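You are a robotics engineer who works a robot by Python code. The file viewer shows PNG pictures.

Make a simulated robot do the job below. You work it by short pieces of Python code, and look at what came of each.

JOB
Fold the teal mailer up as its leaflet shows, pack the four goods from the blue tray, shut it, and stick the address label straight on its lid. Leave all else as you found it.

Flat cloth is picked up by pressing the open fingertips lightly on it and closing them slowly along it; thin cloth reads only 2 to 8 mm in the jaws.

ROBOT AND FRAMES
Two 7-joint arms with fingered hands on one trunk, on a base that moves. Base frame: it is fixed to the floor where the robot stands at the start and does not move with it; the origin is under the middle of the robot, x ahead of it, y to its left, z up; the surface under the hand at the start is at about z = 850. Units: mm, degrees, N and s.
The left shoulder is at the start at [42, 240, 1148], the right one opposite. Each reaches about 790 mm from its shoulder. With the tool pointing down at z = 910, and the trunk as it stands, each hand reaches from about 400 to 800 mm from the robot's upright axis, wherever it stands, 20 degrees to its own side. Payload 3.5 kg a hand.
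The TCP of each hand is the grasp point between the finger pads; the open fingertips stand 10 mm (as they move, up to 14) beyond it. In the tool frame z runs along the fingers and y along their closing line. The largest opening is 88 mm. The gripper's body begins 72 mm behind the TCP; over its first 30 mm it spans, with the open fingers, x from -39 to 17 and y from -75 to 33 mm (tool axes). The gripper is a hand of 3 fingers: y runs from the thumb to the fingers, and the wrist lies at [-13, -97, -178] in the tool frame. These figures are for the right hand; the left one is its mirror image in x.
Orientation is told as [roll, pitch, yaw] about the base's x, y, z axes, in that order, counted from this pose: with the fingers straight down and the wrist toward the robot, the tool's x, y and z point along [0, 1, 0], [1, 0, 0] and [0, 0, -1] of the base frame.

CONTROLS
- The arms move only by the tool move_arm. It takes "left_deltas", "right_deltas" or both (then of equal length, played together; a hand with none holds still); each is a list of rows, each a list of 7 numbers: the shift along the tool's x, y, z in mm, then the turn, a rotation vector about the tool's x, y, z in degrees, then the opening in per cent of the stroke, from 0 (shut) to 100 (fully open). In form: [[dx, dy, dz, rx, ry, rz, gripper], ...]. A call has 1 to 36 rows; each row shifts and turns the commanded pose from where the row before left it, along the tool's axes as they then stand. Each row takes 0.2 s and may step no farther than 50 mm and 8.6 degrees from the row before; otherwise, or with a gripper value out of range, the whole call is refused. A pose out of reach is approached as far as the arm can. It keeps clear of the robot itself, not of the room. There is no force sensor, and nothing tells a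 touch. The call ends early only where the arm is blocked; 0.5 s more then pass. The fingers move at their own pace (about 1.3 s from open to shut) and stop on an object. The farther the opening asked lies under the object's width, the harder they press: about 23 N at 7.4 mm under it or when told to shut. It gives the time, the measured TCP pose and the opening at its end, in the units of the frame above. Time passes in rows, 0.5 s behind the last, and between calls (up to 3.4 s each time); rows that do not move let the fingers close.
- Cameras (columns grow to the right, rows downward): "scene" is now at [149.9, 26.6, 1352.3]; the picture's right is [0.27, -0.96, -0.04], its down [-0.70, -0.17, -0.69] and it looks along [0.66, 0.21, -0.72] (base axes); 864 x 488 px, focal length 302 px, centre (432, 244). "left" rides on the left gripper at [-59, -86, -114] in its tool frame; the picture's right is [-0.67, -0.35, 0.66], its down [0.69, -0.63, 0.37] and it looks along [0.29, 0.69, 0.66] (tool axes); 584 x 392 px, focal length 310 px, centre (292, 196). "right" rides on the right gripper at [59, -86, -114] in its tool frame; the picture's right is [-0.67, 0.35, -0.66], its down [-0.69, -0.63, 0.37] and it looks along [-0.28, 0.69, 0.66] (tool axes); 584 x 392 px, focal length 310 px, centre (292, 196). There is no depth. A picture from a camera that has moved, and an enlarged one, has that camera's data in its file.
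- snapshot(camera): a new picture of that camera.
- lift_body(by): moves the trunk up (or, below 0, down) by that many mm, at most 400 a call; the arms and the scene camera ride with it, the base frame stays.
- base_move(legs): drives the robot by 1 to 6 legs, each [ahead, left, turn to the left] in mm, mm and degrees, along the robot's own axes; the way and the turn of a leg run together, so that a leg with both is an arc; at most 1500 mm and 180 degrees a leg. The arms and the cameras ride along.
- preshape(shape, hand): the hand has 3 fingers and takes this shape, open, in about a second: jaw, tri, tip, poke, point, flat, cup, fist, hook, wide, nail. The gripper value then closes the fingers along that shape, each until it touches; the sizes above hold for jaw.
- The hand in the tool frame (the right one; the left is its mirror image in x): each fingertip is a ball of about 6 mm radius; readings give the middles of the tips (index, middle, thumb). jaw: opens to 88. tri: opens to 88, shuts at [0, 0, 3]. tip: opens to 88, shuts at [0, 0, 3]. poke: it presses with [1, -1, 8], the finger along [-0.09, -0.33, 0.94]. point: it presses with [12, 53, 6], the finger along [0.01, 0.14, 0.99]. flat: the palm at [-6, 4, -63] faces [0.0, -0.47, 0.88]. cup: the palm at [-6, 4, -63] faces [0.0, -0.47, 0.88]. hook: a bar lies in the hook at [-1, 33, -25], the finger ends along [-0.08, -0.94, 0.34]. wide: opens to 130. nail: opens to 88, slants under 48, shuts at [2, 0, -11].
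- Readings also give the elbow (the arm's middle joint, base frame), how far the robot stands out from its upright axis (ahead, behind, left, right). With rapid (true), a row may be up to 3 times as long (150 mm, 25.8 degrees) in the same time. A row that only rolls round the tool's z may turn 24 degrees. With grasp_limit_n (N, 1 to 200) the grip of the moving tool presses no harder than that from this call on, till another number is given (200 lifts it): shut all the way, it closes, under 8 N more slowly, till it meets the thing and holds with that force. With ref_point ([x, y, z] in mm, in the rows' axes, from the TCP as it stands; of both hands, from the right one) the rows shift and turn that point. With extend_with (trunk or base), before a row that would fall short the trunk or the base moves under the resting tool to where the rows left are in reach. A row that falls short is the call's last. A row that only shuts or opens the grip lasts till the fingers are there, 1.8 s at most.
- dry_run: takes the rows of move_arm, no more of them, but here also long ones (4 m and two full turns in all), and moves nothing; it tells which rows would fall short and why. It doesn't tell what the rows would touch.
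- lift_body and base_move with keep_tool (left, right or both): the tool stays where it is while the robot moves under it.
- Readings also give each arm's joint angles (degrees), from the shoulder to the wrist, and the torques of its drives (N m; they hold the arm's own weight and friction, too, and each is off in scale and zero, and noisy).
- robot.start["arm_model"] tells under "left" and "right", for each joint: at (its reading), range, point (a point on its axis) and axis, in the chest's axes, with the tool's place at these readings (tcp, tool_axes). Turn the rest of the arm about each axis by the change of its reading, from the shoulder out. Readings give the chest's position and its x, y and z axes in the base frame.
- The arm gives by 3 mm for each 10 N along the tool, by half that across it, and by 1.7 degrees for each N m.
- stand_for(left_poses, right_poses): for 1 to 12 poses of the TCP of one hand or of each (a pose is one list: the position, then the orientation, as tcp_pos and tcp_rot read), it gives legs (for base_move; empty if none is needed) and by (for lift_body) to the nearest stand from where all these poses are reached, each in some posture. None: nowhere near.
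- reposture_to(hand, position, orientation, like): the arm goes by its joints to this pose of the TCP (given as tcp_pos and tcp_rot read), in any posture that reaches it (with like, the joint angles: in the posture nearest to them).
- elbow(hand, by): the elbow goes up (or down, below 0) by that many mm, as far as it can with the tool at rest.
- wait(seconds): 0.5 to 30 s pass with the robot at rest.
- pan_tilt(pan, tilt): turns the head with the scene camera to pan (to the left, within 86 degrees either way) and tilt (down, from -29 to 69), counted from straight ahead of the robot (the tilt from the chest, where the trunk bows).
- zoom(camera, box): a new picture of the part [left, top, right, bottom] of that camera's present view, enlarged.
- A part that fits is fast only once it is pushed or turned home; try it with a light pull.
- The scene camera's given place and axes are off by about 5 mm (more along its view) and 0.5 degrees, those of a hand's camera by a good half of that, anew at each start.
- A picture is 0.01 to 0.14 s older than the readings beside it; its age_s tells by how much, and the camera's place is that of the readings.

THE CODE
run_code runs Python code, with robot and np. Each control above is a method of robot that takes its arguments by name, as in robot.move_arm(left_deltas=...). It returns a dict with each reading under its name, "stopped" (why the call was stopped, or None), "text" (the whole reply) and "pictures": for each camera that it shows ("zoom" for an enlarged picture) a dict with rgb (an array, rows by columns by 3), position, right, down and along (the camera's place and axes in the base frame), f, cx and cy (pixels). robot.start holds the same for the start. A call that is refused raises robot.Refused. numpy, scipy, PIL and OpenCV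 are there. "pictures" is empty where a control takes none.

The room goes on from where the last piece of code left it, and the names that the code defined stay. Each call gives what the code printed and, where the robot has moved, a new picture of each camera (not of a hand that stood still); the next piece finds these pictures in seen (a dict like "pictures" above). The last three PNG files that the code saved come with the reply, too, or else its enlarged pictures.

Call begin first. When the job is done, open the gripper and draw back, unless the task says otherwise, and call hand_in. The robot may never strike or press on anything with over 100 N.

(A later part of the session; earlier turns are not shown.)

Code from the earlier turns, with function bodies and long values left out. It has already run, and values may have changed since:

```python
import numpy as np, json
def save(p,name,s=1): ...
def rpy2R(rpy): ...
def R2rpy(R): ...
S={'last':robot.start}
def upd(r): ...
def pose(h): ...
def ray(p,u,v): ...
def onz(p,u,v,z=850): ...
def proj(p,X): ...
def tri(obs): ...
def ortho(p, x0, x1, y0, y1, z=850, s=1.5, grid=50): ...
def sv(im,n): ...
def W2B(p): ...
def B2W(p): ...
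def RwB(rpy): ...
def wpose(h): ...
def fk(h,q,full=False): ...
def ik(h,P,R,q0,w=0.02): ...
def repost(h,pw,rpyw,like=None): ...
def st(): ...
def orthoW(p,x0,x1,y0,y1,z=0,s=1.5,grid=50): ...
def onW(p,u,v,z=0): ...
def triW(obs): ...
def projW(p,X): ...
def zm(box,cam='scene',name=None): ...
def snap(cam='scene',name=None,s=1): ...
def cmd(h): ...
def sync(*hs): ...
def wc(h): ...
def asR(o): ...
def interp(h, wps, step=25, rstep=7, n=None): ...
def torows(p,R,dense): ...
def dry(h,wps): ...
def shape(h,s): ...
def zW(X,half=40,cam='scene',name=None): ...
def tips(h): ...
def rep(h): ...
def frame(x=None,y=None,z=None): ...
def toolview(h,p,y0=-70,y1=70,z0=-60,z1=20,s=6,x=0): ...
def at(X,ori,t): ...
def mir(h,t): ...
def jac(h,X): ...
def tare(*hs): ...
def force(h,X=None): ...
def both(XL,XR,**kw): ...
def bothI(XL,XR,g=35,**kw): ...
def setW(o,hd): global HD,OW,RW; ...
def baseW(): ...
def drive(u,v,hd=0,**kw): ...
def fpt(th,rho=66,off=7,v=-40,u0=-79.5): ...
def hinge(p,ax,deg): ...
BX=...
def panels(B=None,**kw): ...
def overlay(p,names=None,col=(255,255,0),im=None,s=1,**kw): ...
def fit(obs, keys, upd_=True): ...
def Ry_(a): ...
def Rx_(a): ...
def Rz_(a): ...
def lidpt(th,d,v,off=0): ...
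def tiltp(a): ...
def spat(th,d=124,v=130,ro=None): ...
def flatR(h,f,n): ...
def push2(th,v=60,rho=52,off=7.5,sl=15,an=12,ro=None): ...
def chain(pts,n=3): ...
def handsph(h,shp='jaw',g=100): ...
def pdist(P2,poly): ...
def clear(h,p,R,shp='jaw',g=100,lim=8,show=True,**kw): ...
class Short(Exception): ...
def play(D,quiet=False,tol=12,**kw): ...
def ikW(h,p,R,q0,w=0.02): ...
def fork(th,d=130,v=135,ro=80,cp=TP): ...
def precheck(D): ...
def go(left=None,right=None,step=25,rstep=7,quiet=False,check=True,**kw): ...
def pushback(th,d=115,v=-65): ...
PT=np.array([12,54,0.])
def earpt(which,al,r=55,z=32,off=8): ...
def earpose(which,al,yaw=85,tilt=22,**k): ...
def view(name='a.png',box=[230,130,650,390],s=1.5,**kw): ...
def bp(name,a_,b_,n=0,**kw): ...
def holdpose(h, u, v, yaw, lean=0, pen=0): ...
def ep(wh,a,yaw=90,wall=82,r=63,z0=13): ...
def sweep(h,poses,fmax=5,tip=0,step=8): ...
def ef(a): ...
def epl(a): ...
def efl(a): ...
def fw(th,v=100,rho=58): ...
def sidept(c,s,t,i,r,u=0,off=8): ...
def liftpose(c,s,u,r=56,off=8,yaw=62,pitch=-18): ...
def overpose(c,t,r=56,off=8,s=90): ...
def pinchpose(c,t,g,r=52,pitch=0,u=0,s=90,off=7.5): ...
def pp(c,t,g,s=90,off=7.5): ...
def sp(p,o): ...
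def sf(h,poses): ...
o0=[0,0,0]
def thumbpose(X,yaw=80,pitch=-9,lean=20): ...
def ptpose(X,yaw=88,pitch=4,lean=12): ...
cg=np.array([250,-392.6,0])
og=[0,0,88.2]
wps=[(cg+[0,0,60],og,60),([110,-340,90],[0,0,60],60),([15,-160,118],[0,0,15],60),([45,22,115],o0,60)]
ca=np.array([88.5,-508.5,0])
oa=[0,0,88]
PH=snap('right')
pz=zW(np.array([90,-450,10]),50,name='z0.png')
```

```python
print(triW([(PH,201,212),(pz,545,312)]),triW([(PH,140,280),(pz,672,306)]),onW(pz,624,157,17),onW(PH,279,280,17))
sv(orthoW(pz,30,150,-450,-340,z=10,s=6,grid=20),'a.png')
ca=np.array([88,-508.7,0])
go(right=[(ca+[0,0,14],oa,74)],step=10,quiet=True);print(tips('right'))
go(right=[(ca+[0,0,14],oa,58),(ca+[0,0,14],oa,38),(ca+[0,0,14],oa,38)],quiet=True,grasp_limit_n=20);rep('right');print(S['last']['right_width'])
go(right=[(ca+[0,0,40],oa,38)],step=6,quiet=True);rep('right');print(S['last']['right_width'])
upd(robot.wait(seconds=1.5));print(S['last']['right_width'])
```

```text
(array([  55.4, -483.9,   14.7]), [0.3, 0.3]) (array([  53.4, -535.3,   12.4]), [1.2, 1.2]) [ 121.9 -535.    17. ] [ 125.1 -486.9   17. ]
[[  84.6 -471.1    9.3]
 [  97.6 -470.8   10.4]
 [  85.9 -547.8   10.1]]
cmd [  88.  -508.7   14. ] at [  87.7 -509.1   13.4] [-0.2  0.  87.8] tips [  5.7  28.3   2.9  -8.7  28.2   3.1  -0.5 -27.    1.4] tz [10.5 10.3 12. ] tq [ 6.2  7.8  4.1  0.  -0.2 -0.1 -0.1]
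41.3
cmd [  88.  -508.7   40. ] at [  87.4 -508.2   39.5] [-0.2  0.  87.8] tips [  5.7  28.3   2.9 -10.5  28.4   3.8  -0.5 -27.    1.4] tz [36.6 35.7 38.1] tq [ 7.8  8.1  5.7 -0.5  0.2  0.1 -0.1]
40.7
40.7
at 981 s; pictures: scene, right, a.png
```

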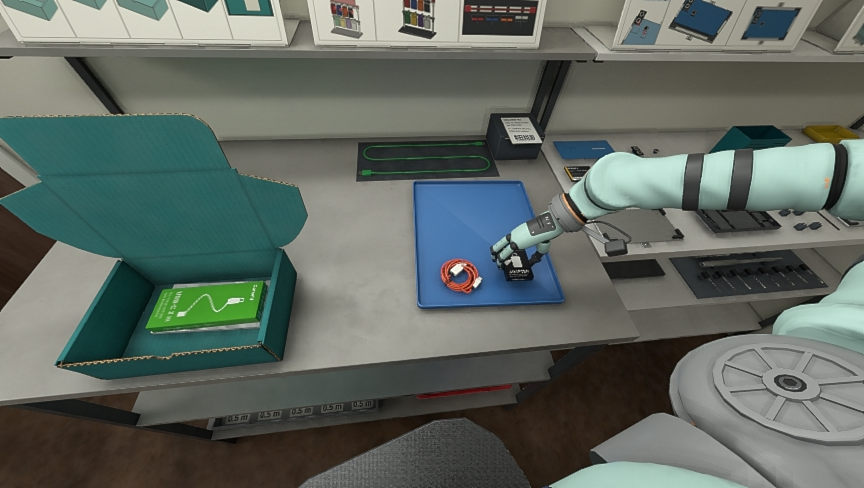

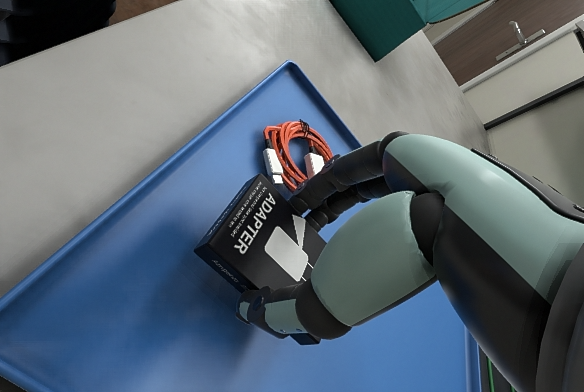

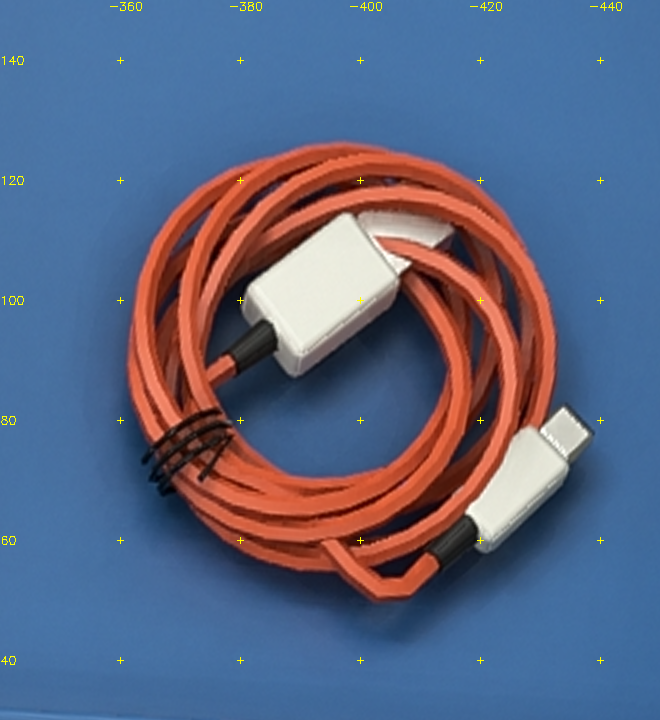

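```python
go(right=[(ca+[0,0,60],oa,38),([50,-420,110],[0,0,75],38)],step=18,quiet=True)
drive(-350,-155,15);print(S['last']['right_width']);st()
wps=[([25,-120,118],[0,0,30],38),([50,66,118],[0,0,0],38),([62,66,52],[0,0,0],38)]
clear('right',np.array([62,66,39.]),o0,'jaw',66,12)
print(dry('right',wps))
go(right=wps,step=18,rstep=5,quiet=True);tare('right');rep('right');print(S['last']['right_width'])
upd(robot.pan_tilt(pan=5,tilt=48))
```

```text
base [-352.8 -158.9   15.5] None
40.4
left W [-268.5  403.2  150.8] [ -0.2   0.  -30. ] w 80.4 jaw q [ -22.   54.   64.  112.  152. -132.    1.] elb [-531.  315.  170.]
right W [  42.  -275.6  107.8] [ 0.  -0.1 75.1] w 40.4 jaw q [ 68. 102. -69. 141. 104. -41.   6.] elb [ -82. -623.  378.]
t 987.4 stopped None chest [-341.3 -150.9  301.4]
{'middle-b': 10}
right hand would fall short: row 1 (row 1: joint 4 at its end (1 is at the shoulder); short by 96.0 mm and 28.0 degrees; another posture of the arm reaches the last pose; with extend_with the robot looks for a place from which the rows are in reach)
right fingertips at the last pose, as now bent (base frame): [[340.0, 651.0, 901.0], [343.0, 637.0, 901.0], [286.0, 635.0, 902.0]]
right hand would fall short: row 5, 6, 7 (row 5: joint 4, 6 at its end (1 is at the shoulder); short by 14.0 mm and 5.0 degrees; another posture of the arm reaches the last pose; with extend_with the robot looks for a place from which the rows are in reach)
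right fingertips at the last pose, as now bent (base frame): [[340.0, 651.0, 901.0], [343.0, 637.0, 901.0], [286.0, 635.0, 902.0]]
Traceback (most recent call last):
  File "code147", line 6, in <module>
    go(right=wps,step=18,rstep=5,quiet=True);tare('right');rep('right');print(S['last']['right_width'])
    ~~^^^^^^^^^^^^^^^^^^^^^^^^^^^^^^^^^^^^^^
  File "code65", line 11, in go
    if check and max(len(v) for v in D.values())>1: precheck(D)
                                                    ~~~~~~~~^^^
  File "code65", line 6, in precheck
    if 'every row is in reach' not in t or 'short' in t: print(t); raise Short('dry')
                                                                   ^^^^^^^^^^^^^^^^^^
Short: dry
at 988 s; pictures: scene, right, left
```

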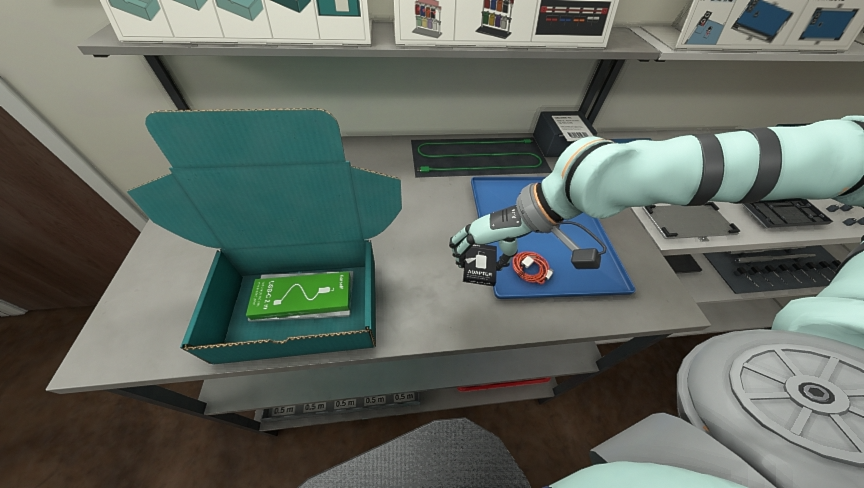

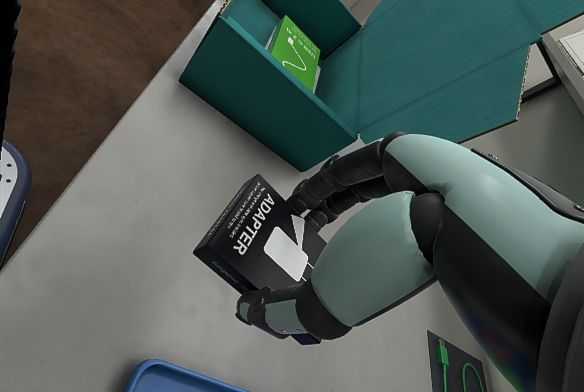

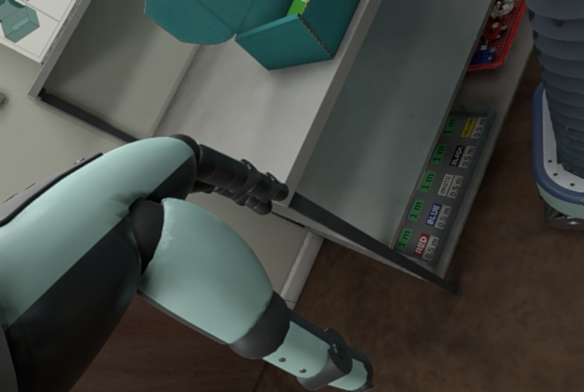

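```python
wps=[([45,-120,115],[0,0,80],38),([48,40,115],[0,0,60],38),([50,66,112],[0,0,0],38),([62,66,52],[0,0,0],38)]
go(right=wps,step=18,rstep=5,quiet=True);tare('right');rep('right');print(S['last']['right_width'])
upd(robot.pan_tilt(pan=5,tilt=48))
```

```text
cmd [62. 66. 52.] at [62.9 65.9 53.7] [-0.2 -0.2  0.3] tips [  5.7  28.3   2.9  -9.3  28.3   2.9   1.4 -28.2   3. ] tz [50.9 50.9 50.6] tq [15.6  5.7  6.  -1.3 -0.5 -0.3 -0.1]
40.2
at 999 s; pictures: scene, right
```

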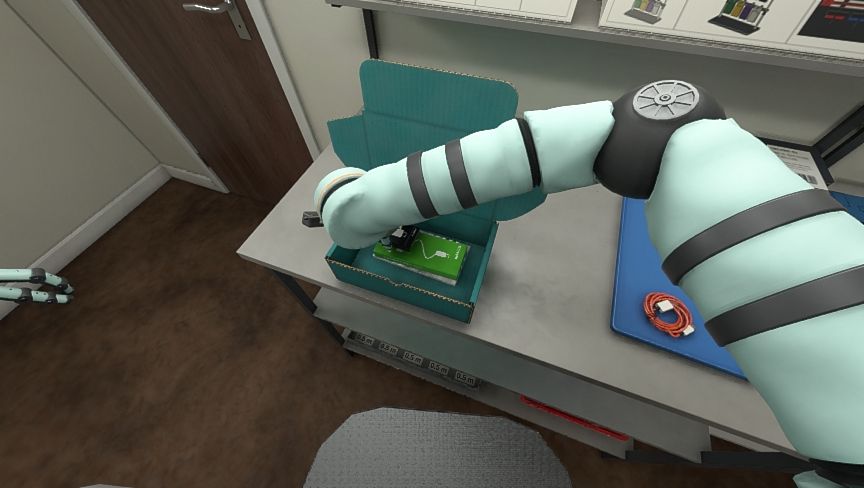

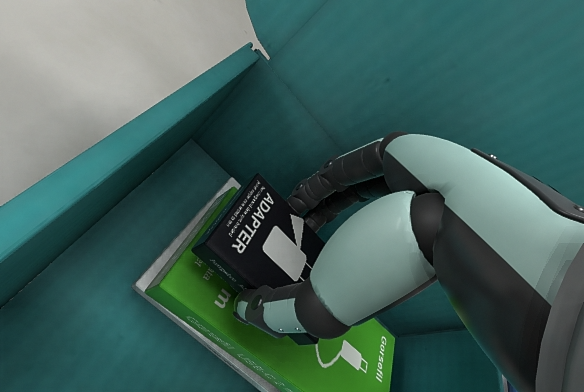

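```python
go(right=[([62,66,38.5],o0,38)],step=4,quiet=True);rep('right');print(force('right'))
go(right=[([62,66,39],o0,55),([62,66,40],o0,70),([62,66,40],o0,70)],quiet=True)
go(right=[([62,66,60],o0,70),([50,66,115],o0,70),([48,40,118],[0,0,60],80),([45,-120,118],[0,0,85],100)],step=20,quiet=True)
upd(robot.pan_tilt(pan=-15,tilt=48))
pz=zW(np.array([45,23,40]),70,name='z0.png');sv(overlay(pz),'a.png')
pc=zW(np.array([90,-405,10]),32,name='z1.png');sv(orthoW(pc,30,150,-460,-340,z=10,s=6,grid=20),'b.png')
```

```text
cmd [62.  66.  38.5] at [63.  66.6 41. ] [ 0.  -0.2 -0.2] tips [  5.7  28.3   2.9 -10.8  27.    2.7   2.  -28.    2.7] tz [38.2 38.4 38.2] tq [15.5  5.8  6.  -1.1 -0.5 -0.2 -0.1]
[ 0.1 -0.4  0.5]
at 1013 s; pictures: scene, right, a.png, z1.png, b.png
```

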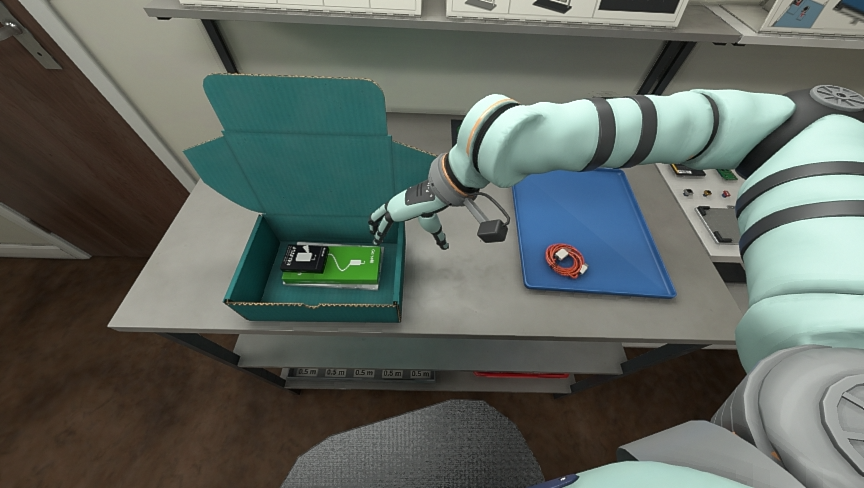

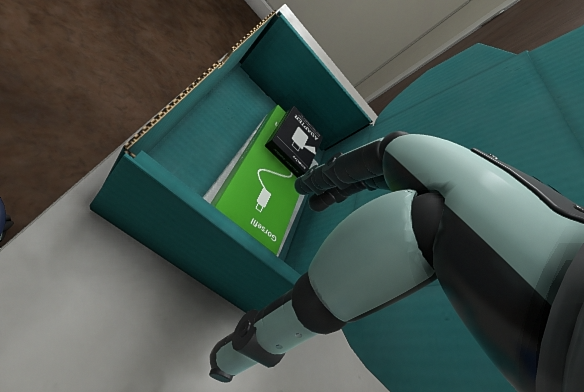

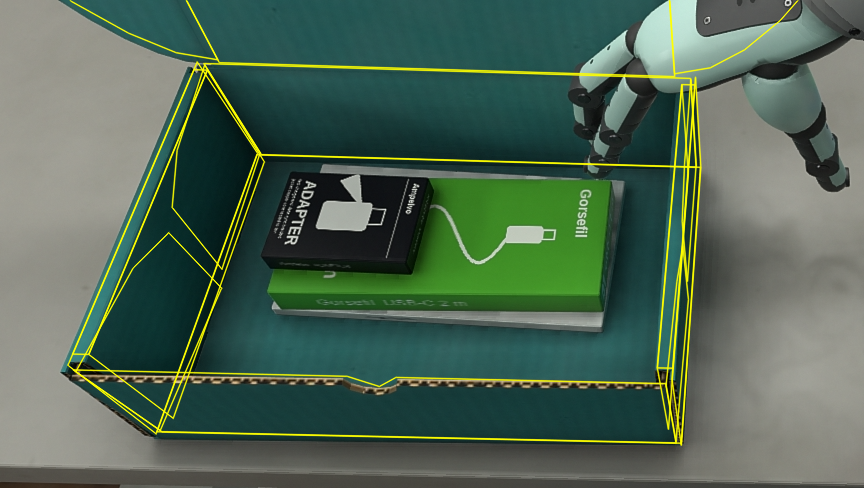

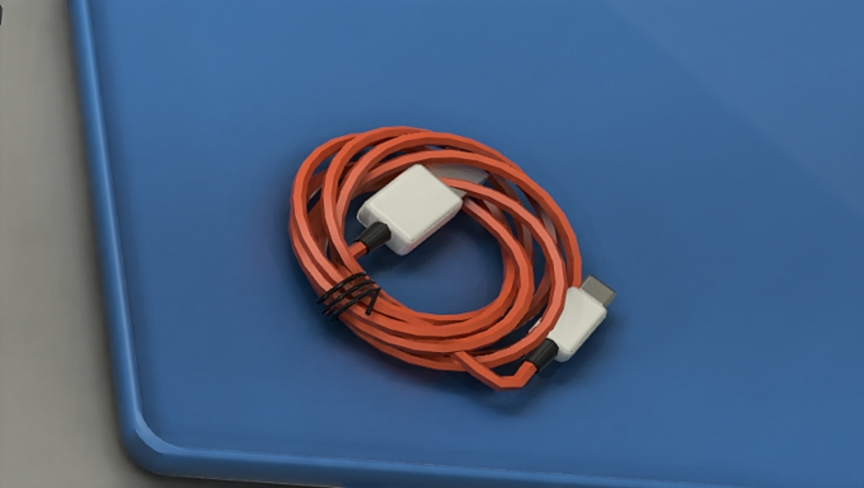

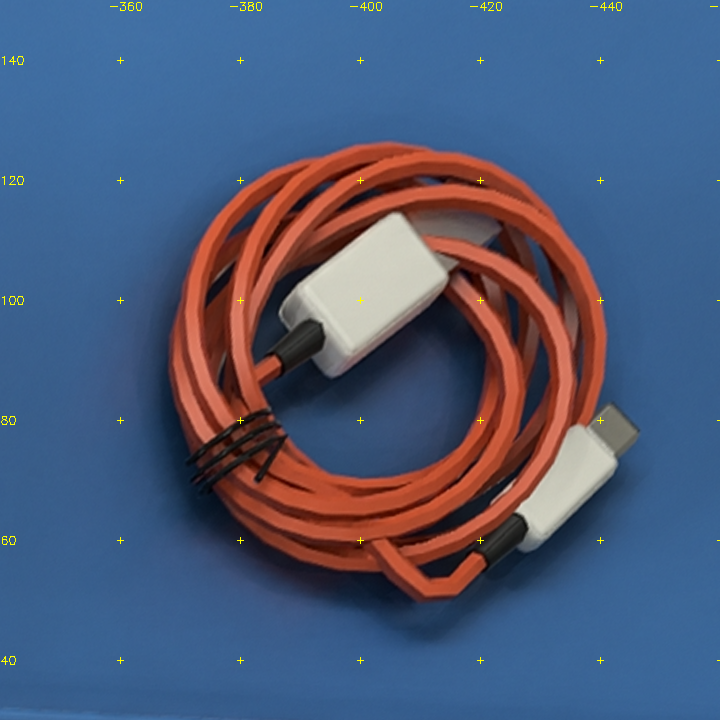

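```python
cc=np.array([90.3,-404.3,0]);oc=[0,0,98]
go(right=[([65,-280,115],[0,0,92],100),(cc+[0,0,70],oc,100),(cc+[0,0,30],oc,98)],step=20,quiet=True);tare('right');print(tips('right'))
go(right=[(cc+[0,0,14.5],oc,98)],step=6,quiet=True);print(force('right'),tips('right'))
save(snap('right'),'r.png',1.5)
go(right=[(cc+[0,0,14.8],oc,84),(cc+[0,0,14.8],oc,74),(cc+[0,0,14.8],oc,58),(cc+[0,0,14.8],oc,58)],quiet=True,grasp_limit_n=14);rep('right');print(S['last']['right_width'],force('right'))
go(right=[(cc+[0,0,36],oc,58)],step=6,quiet=True);rep('right');print(S['last']['right_width'])
upd(robot.wait(seconds=2));print(S['last']['right_width'])
pz=zW(np.array([90,-405,25]),36,name='z1.png')
```

```text
[[  76.5 -357.    29.2]
 [  91.1 -354.    27.4]
 [  95.1 -453.7   29.2]]
[-0.1 -0.4  0.5] [[  78.  -356.8   13.8]
 [  92.7 -353.8   12. ]
 [  96.7 -453.4   13.8]]
cmd [  90.3 -404.3   14.8] at [  90.5 -404.1   15.7] [ 0.1 -0.1 98. ] tips [  4.9  37.6   3.3  -8.7  38.1   2.9   0.  -39.    3.6] tz [12.5 12.9 12. ] tq [ 7.  10.4  5.5 -0.1  0.3  0.1 -0.1]
69.5 [ 0.2 -0.6  0.7]
cmd [  90.3 -404.3   36. ] at [  91.3 -404.3   37.2] [ 0.  -0.1 98. ] tips [  4.9  37.6   3.3  -8.7  38.1   2.9   0.  -39.    3.6] tz [34.  34.4 33.5] tq [ 7.3 10.   5.4 -0.8  0.4  0.  -0.1]
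69.4
68.5
at 1028 s; pictures: scene, right, r.png, z1.png
```

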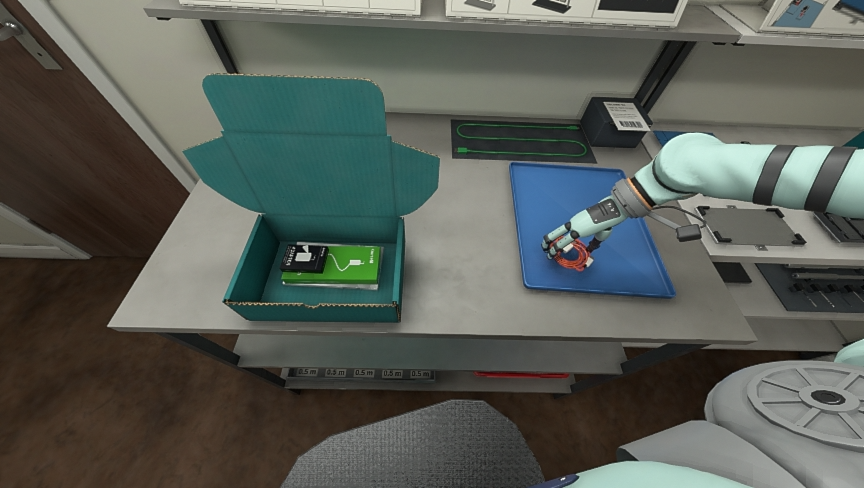

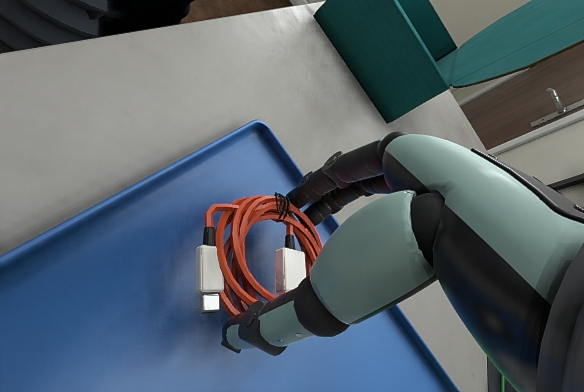

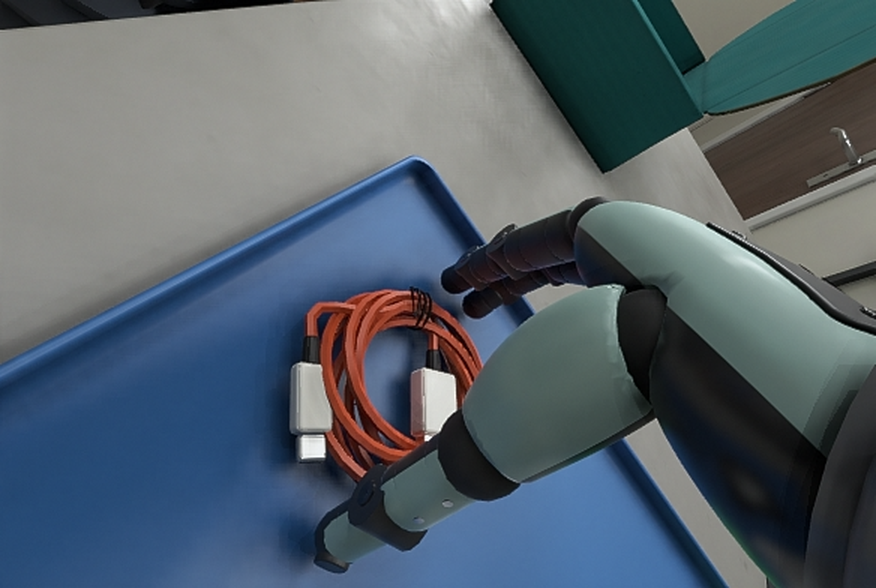

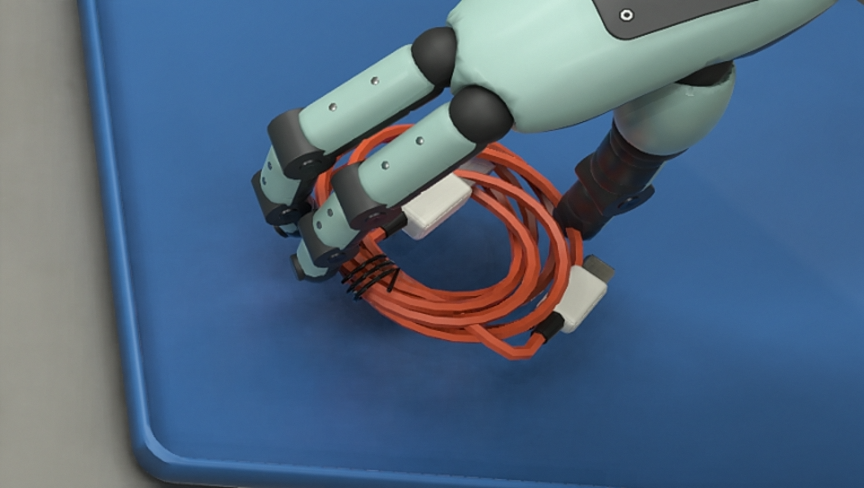

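```python
go(right=[(cc+[0,0,14.5],oc,58)],step=6,quiet=True)
go(right=[(cc+[0,0,14.5],oc,80),(cc+[0,0,14],oc,88),(cc+[0,0,12.2],oc,88),(cc+[0,0,12.2],oc,88)],quiet=True);print(force('right'),tips('right'))
go(right=[(cc+[0,0,12.4],oc,80),(cc+[0,0,12.4],oc,72),(cc+[0,0,12.4],oc,58),(cc+[0,0,12.4],oc,58)],quiet=True,grasp_limit_n=12);rep('right');print(S['last']['right_width'],force('right'))
go(right=[(cc+[0,0,34],oc,58)],step=6,quiet=True);rep('right');print(S['last']['right_width'])
a=snap('right')
upd(robot.wait(seconds=6));print(S['last']['right_width'])
b=snap('right')
sv(np.hstack([np.asarray(a['rgb'])[150:380,150:400],np.asarray(b['rgb'])[150:380,150:400]]).astype(np.uint8).repeat(2,0).repeat(2,1),'a.png')
```

```text
[ 0.6 -0.6  2.1] [[  78.9 -362.4   10. ]
 [  93.1 -360.3   10.9]
 [  96.7 -449.6   10.3]]
cmd [  90.3 -404.3   12.4] at [  89.9 -405.    13.5] [ 0.1 -0.1 98. ] tips [  5.1  39.2   4.4  -8.9  38.8   3.4  -0.4 -38.7   3.9] tz [ 9.2 10.2  9.5] tq [ 6.9  9.8  5.4 -0.6  0.2  0.  -0.2]
70.3 [0.2 0.2 1.3]
cmd [  90.3 -404.3   34. ] at [  92.3 -404.4   35.2] [ 0.1  0.  98. ] tips [  6.1  39.3   3.6  -8.9  38.8   3.4   0.5 -37.9   3.2] tz [31.6 31.8 32. ] tq [ 7.5 10.3  5.6 -0.5  0.4  0.1 -0.1]
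69.3
68.9
at 1043 s; pictures: scene, a.png
```

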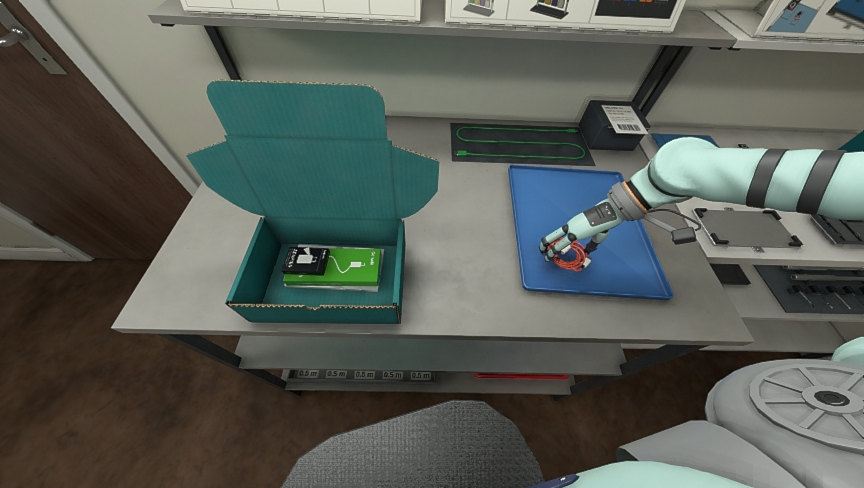

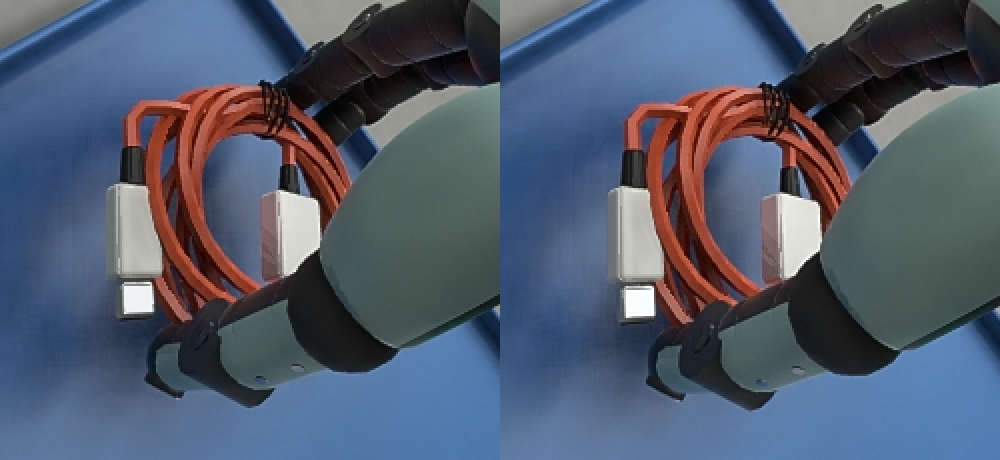

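```python
wps=[(cc+[0,0,55],oc,58),([70,-280,95],[0,0,92],58),([45,-150,112],[0,0,85],58),([48,-10,110],[0,0,65],58),([52,0,100],[0,0,0],58),([62,-17,56],[0,0,0],58)]
go(right=wps,step=22,rstep=7,quiet=True);tare('right');rep('right');print(S['last']['right_width'])
```

```text
cmd [ 62. -17.  56.] at [ 64.3 -15.7  57.5] [0.4 0.1 0.2] tips [  4.5  37.8   4.1  -9.8  39.2   1.9  -0.1 -37.7   2.8] tz [53.4 55.5 54.8] tq [15.3  5.2  5.7 -0.5 -0.4 -0.3 -0.1]
67.6
at 1053 s; pictures: scene, right
```

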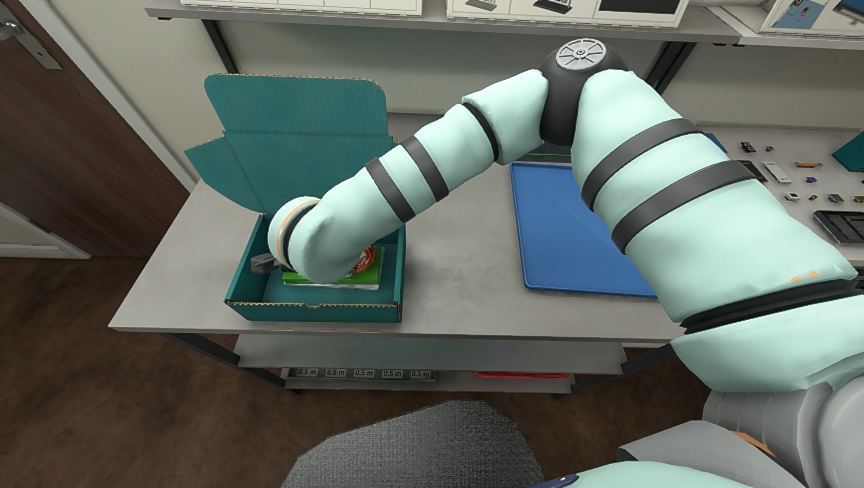

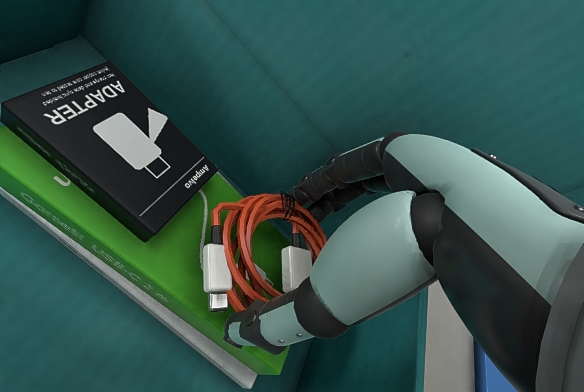

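```python
go(right=[([61,-17,37],o0,58)],step=5,quiet=True);rep('right');print(force('right'))
go(right=[([61,-17,37],o0,78),([61,-17,38],o0,90),([61,-17,38],o0,90)],quiet=True)
go(right=[([61,-17,60],o0,90),([50,-10,115],o0,90),([48,-10,125],[0,0,65],100),([35,-150,130],[0,0,85],100),([50,-230,130],[0,0,88],100)],step=20,quiet=True,grasp_limit_n=200)
pz=zW(np.array([45,23,40]),70,name='z0.png');sv(overlay(pz),'a.png')
```

```text
cmd [ 61. -17.  37.] at [ 62.8 -16.3  39.3] [0.2 0.1 0.2] tips [  4.5  37.8   4.1  -9.8  39.2   1.9  -0.1 -37.7   2.8] tz [35.1 37.3 36.6] tq [14.8  4.3  5.3 -0.3 -0.3 -0.2 -0.1]
[-0.1 -0.1  1.3]
at 1065 s; pictures: scene, right, z0.png, a.png
```

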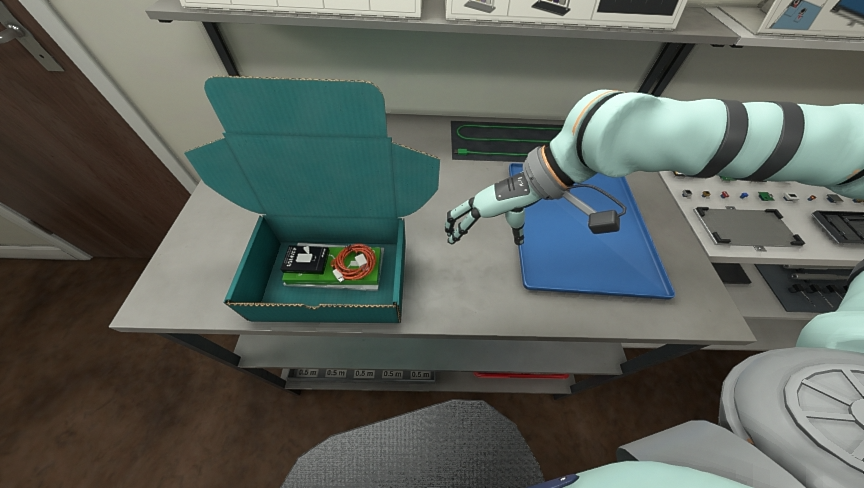

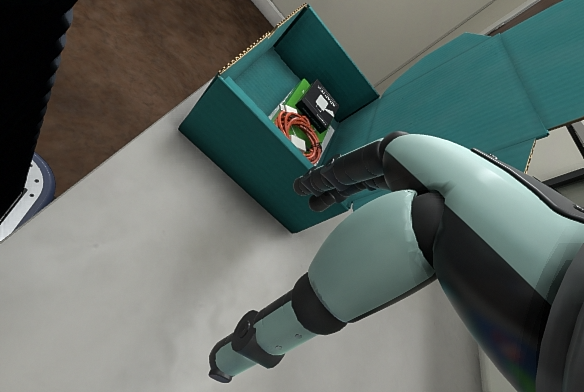

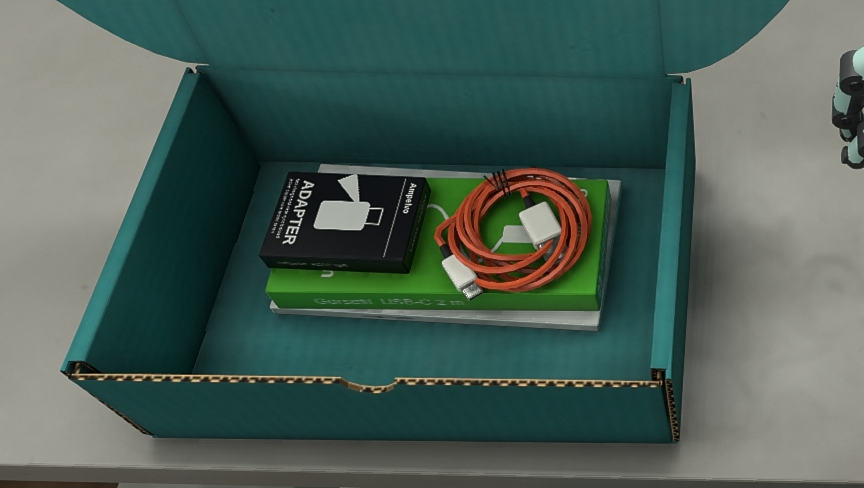

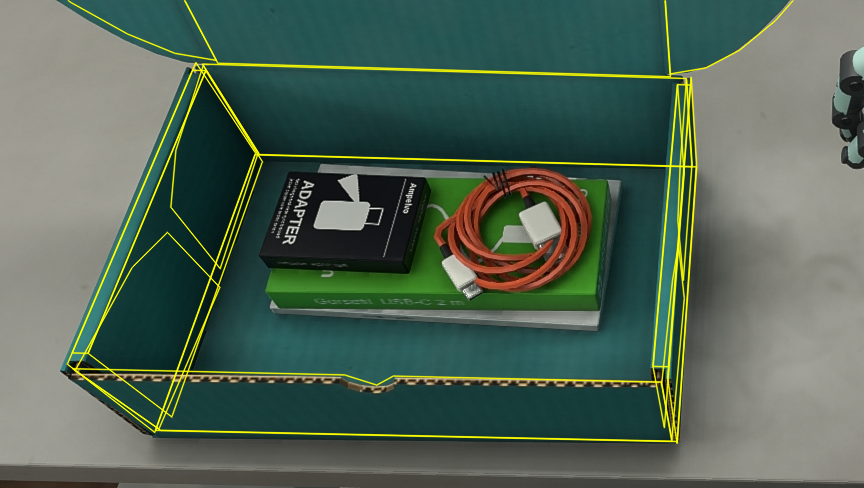

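```python
go(right=[([60,-420,150],[0,0,88],100)],quiet=True)
drive(-372,20,0)
upd(robot.pan_tilt(pan=0,tilt=38))
st()
pz=view('a.png',[232,100,632,326],1.5)
```

```text
base [-369.6   28.3   -0.4] None
left W [-138.9  540.6  150.7] [ -0.1   0.  -45.9] w 80.5 jaw q [ -22.   54.   64.  112.  152. -132.    1.] elb [-418.  525.  170.]
right W [ -46.9 -342.1  151.5] [ 0.1 -0.4 72.2] w 87.7 jaw q [ 55. 123. -63. 123. 165. -60. -62.] elb [-329. -480.  438.]
t 1073.2 stopped None chest [-359.3   27.6  302.3]
at 1074 s; pictures: scene, right, left, a.png
```

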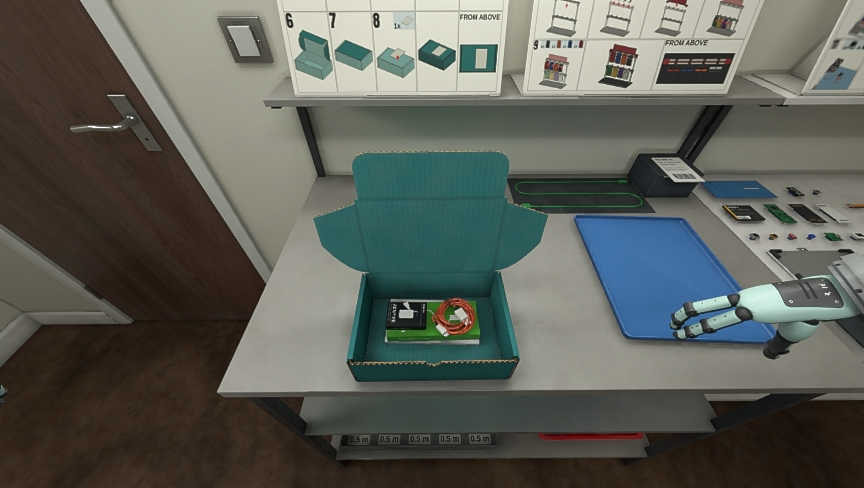

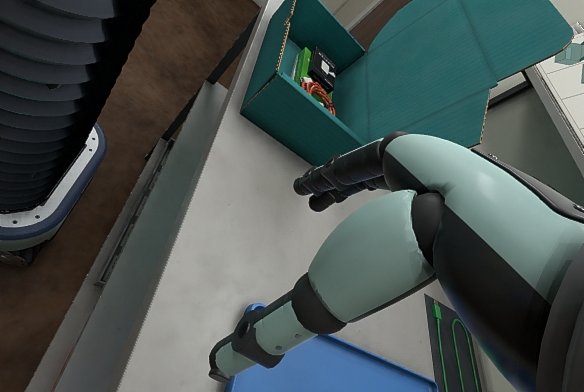

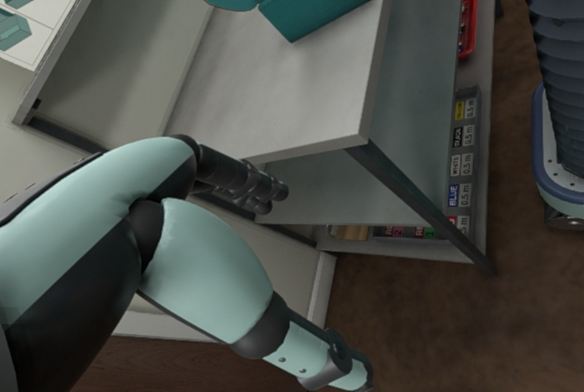

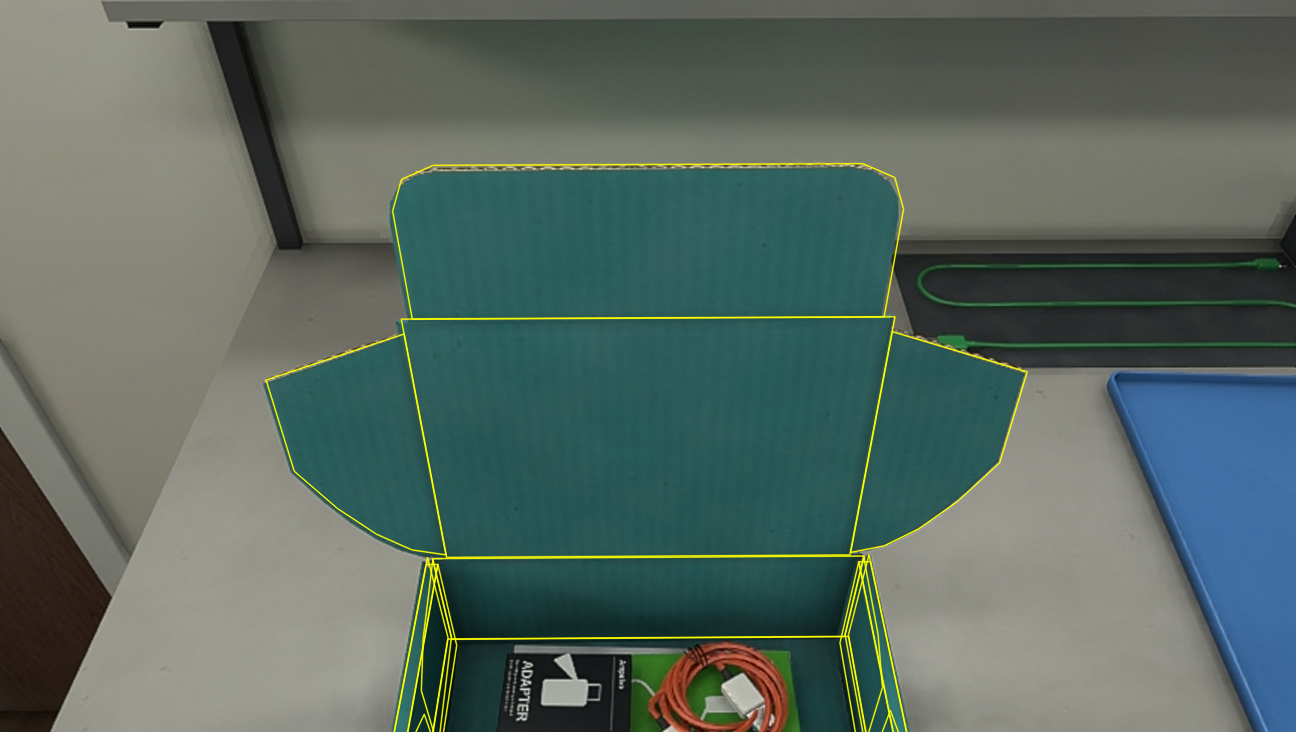

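```python
BX['v']=23.5
def dustpose(c,th,r=52,a=232,off=7.5,pitch=-35,yaw=92,**kw):
    h='left' if c=='l' else 'right';sg=1 if c=='l' else -1
    kw['d'+c]=th
    X=bp('d'+c,a,sg*(113+r),-off,**kw);o=[0,pitch,-sg*yaw]
    return (at(X,o,mir(h,PT)),o),kw
q=np.array([45,70,-20,100,105,-95,-45.])
for th,r,off in [(0,52,25),(0,52,7.5),(20,54,7.5),(40,56,7.5),(60,56,7.5),(80,54,7.5),(100,50,7.5),(115,48,7.5),(130,46,7.5),(140,44,7.5)]:
    (p,o),kw=dustpose('r',th,r,off=off);q,e=ikW('right',p,o,q);print(th,p,q.round(0),round(e,1),end=' ');clear('right',p,o,'point',100,8,**kw)
ph,Rh=holdpose('left',0,52,-90,0,6);clear('left',ph,Rh,'jaw',100,12)
print(ikW('left',ph,Rh,[40,30,-14,115,100,-110,0]))
```

```text
0 [ 170.3 -185.3  119.3] [  51.   44.  -16.   64.  154. -108.  -43.] 0.0 {}
0 [ 152.9 -185.3  121. ] [  48.   46.  -15.   71.  154. -105.  -41.] 0.0 {'index-dr': 1}
20 [ 134.  -186.6  122.8] [  44.   47.  -14.   77.  154. -103.  -40.] 0.0 {'index-dr': 0}
40 [ 115.3 -181.   124.6] [  40.   48.  -12.   84.  153. -100.  -39.] 0.0 {'index-dr': 0}
60 [ 100.8 -167.8  126. ] [ 38.  48. -12.  89. 150. -97. -38.] 0.0 {'index-dr': 0}
80 [  93.8 -150.1  126.6] [ 37.  47. -12.  93. 148. -94. -36.] 0.0 {'index-dr': 0}
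100 [  95.1 -132.   126.5] [ 38.  46. -13.  94. 145. -92. -35.] 0.0 {'index-dr': 0}
115 [  98.9 -119.8  126.1] [ 39.  44. -14.  93. 143. -91. -35.] 0.0 {'index-dr': 1}
130 [ 105.5 -109.5  125.5] [ 41.  43. -15.  92. 142. -90. -35.] 0.0 {'index-dr': 1}
140 [ 111.5 -104.4  124.9] [ 42.  42. -16.  91. 141. -90. -35.] 0.0 {'index-dr': 1}
{'thumb-floor': -5, 'index-floor': -5, 'middle-floor': -5, 'thumb-TABLE': -3, 'index-TABLE': -3, 'middle-TABLE': -3}
(array([  32.6,   21.5,  -28.6,  115.9,   93.9, -109.7,    4.2]), np.float64(0.0026607814022138678))
at 1074 s; pictures: none, as the robot has not moved
```

```python
def jpath(h,q1,n=8):
    q0=np.array(S['last'][h+'_joint angles'])
    for t in np.linspace(0,1,n): 
        p,r=fk(h,q0+(q1-q0)*t);print(B2W(p).round(0),end=' ')
    print()
pr_,or_=np.array([60,-330,170.]),[0,-25,88]
qr,e=ikW('right',pr_,or_,[35,65,-10,100,150,-100,-41]);print(qr.round(0),e);jpath('right',qr)
pl_,ol_=np.array([-10,260,170.]),[0,0,-85]
ql,e=ikW('left',pl_,ol_,[35,55,-15,115,120,-105,0]);print(ql.round(0),e);jpath('left',ql)
```

```text
[  30.   58.   11.   86.  164. -128.  -19.] 3.0308899473414743
[ -48. -342.  153.] [ -24. -319.  161.] [  -3. -300.  172.] [  16. -287.  183.] [  33. -283.  192.] [  46. -289.  196.] [  56. -306.  190.] [  60. -329.  169.] 
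[  32.   68.   -2.  125.  140. -105.    2.] 0.003892268427677901
[-140.  539.  154.] [-98. 497. 150.] [-65. 453. 151.] [-40. 408. 155.] [-22. 365. 160.] [-13. 325. 164.] [ -9. 290. 168.] [-10. 260. 170.]
at 1074 s; pictures: none, as the robot has not moved
```

```python
pr_,or_=np.array([80,-290,170.]),[0,-25,92]
qr,e=ikW('right',pr_,or_,[42,60,-15,95,150,-100,-41]);print(qr.round(0),e);jpath('right',qr)
repost('right',pr_,or_,like=qr)
repost('left',pl_,ol_,like=ql)
shape('right','point')
go(left=[(ph+[0,0,125],Rh,100),(ph+[0,0,14],Rh,100)],quiet=True);tare('left')
go(left=[(ph,Rh,100)],quiet=True);rep('left');print(force('left'));st()
```

```text
[  37.   61.   -3.   84.  164. -119.  -27.] 0.039295694065299105
[ -48. -342.  153.] [ -22. -323.  159.] [   1. -305.  167.] [  22. -290.  176.] [  41. -281.  183.] [  57. -278.  186.] [  70. -282.  183.] [  80. -290.  170.] 
cmd [ 0.  52.   5.6] at [-0.4 52.4 10.8] [ -0.2  -1.6 -89.8] tips [ -4.7  47.8   2.9   9.1  50.2   2.    1.  -50.8   1.5] tz [ 9.3 10.2  7.9] tq [ 6.   2.6  1.6  2.1 -0.2 -0.9 -0.1]
[ 1.  -1.5 10.8]
left W [-0.4 52.4 10.8] [ -0.2  -1.6 -89.8] w 80.2 jaw q [ 40.  34. -39. 117.  94. -92.   4.] elb [-128.  392.   93.]
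right W [  79.4 -291.1  169.5] [ -0.2 -24.9  92. ] w 0.0 point q [  37.   60.   -0.   85.  164. -121.  -25.] elb [-173. -455.  187.]
t 1087.8 stopped None chest [-358.8   26.3  301.5]
at 1088 s; pictures: scene, right, left
```

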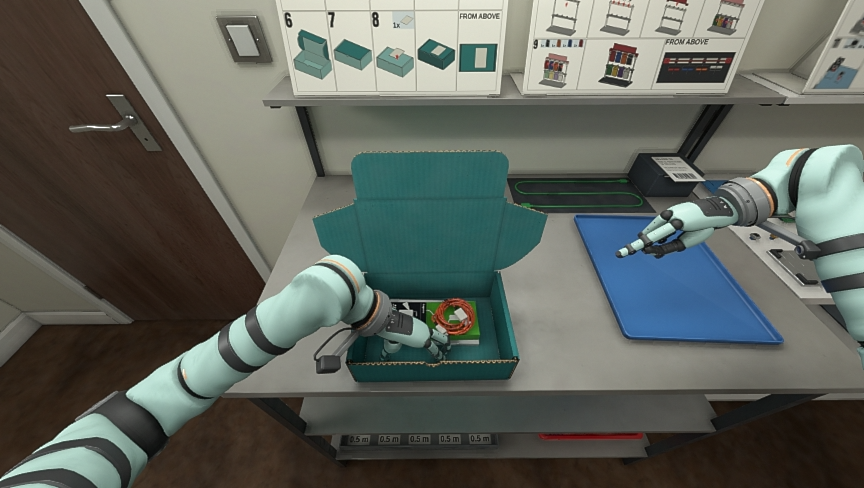

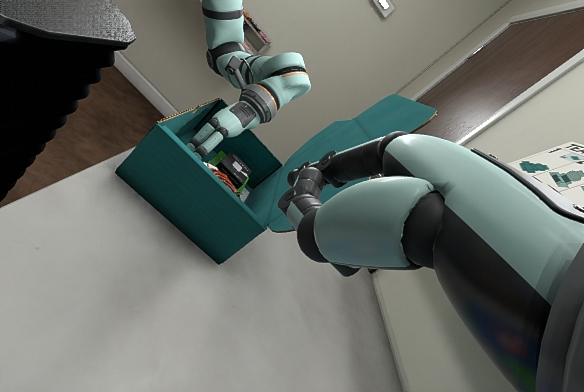

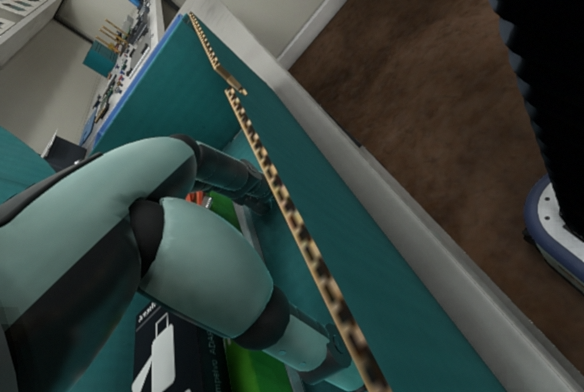

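```python
go(left=[(ph+[0,0,-1.5],Rh,100)],quiet=True)
def dp(c,th,r,off=7.5,**kw):
    (p,o),_=dustpose(c,th,r,off=off,**kw);return (p,o,100)
p,o,_=dp('r',0,52,22)
go(right=[(p+[-5,-50,5],o,100),(p,o,100)],quiet=True);tare('right')
go(right=[dp('r',0,52),dp('r',20,54),dp('r',40,56),dp('r',60,56)],step=8,quiet=True);rep('right');print(force('right'),force('left'))
pz=view('a.png',[292,130,692,356],1.5,dr=60)
```

```text
cmd [ 100.8 -167.8  126. ] at [ 100.7 -168.6  127. ] [  0.5 -35.5  91.5] tips [ 11.3  53.    0.2  -7.9  -5.9 -47.9  14.8  26.6 -22.7] tz [157.7 162.5 161. ] tq [12.8  6.3  3.2  3.1  0.9 -0.1 -0.1]
[ 4.7 -1.4  2.1] [ 0.6 -1.5 18.9]
at 1094 s; pictures: scene, right, left, a.png
```

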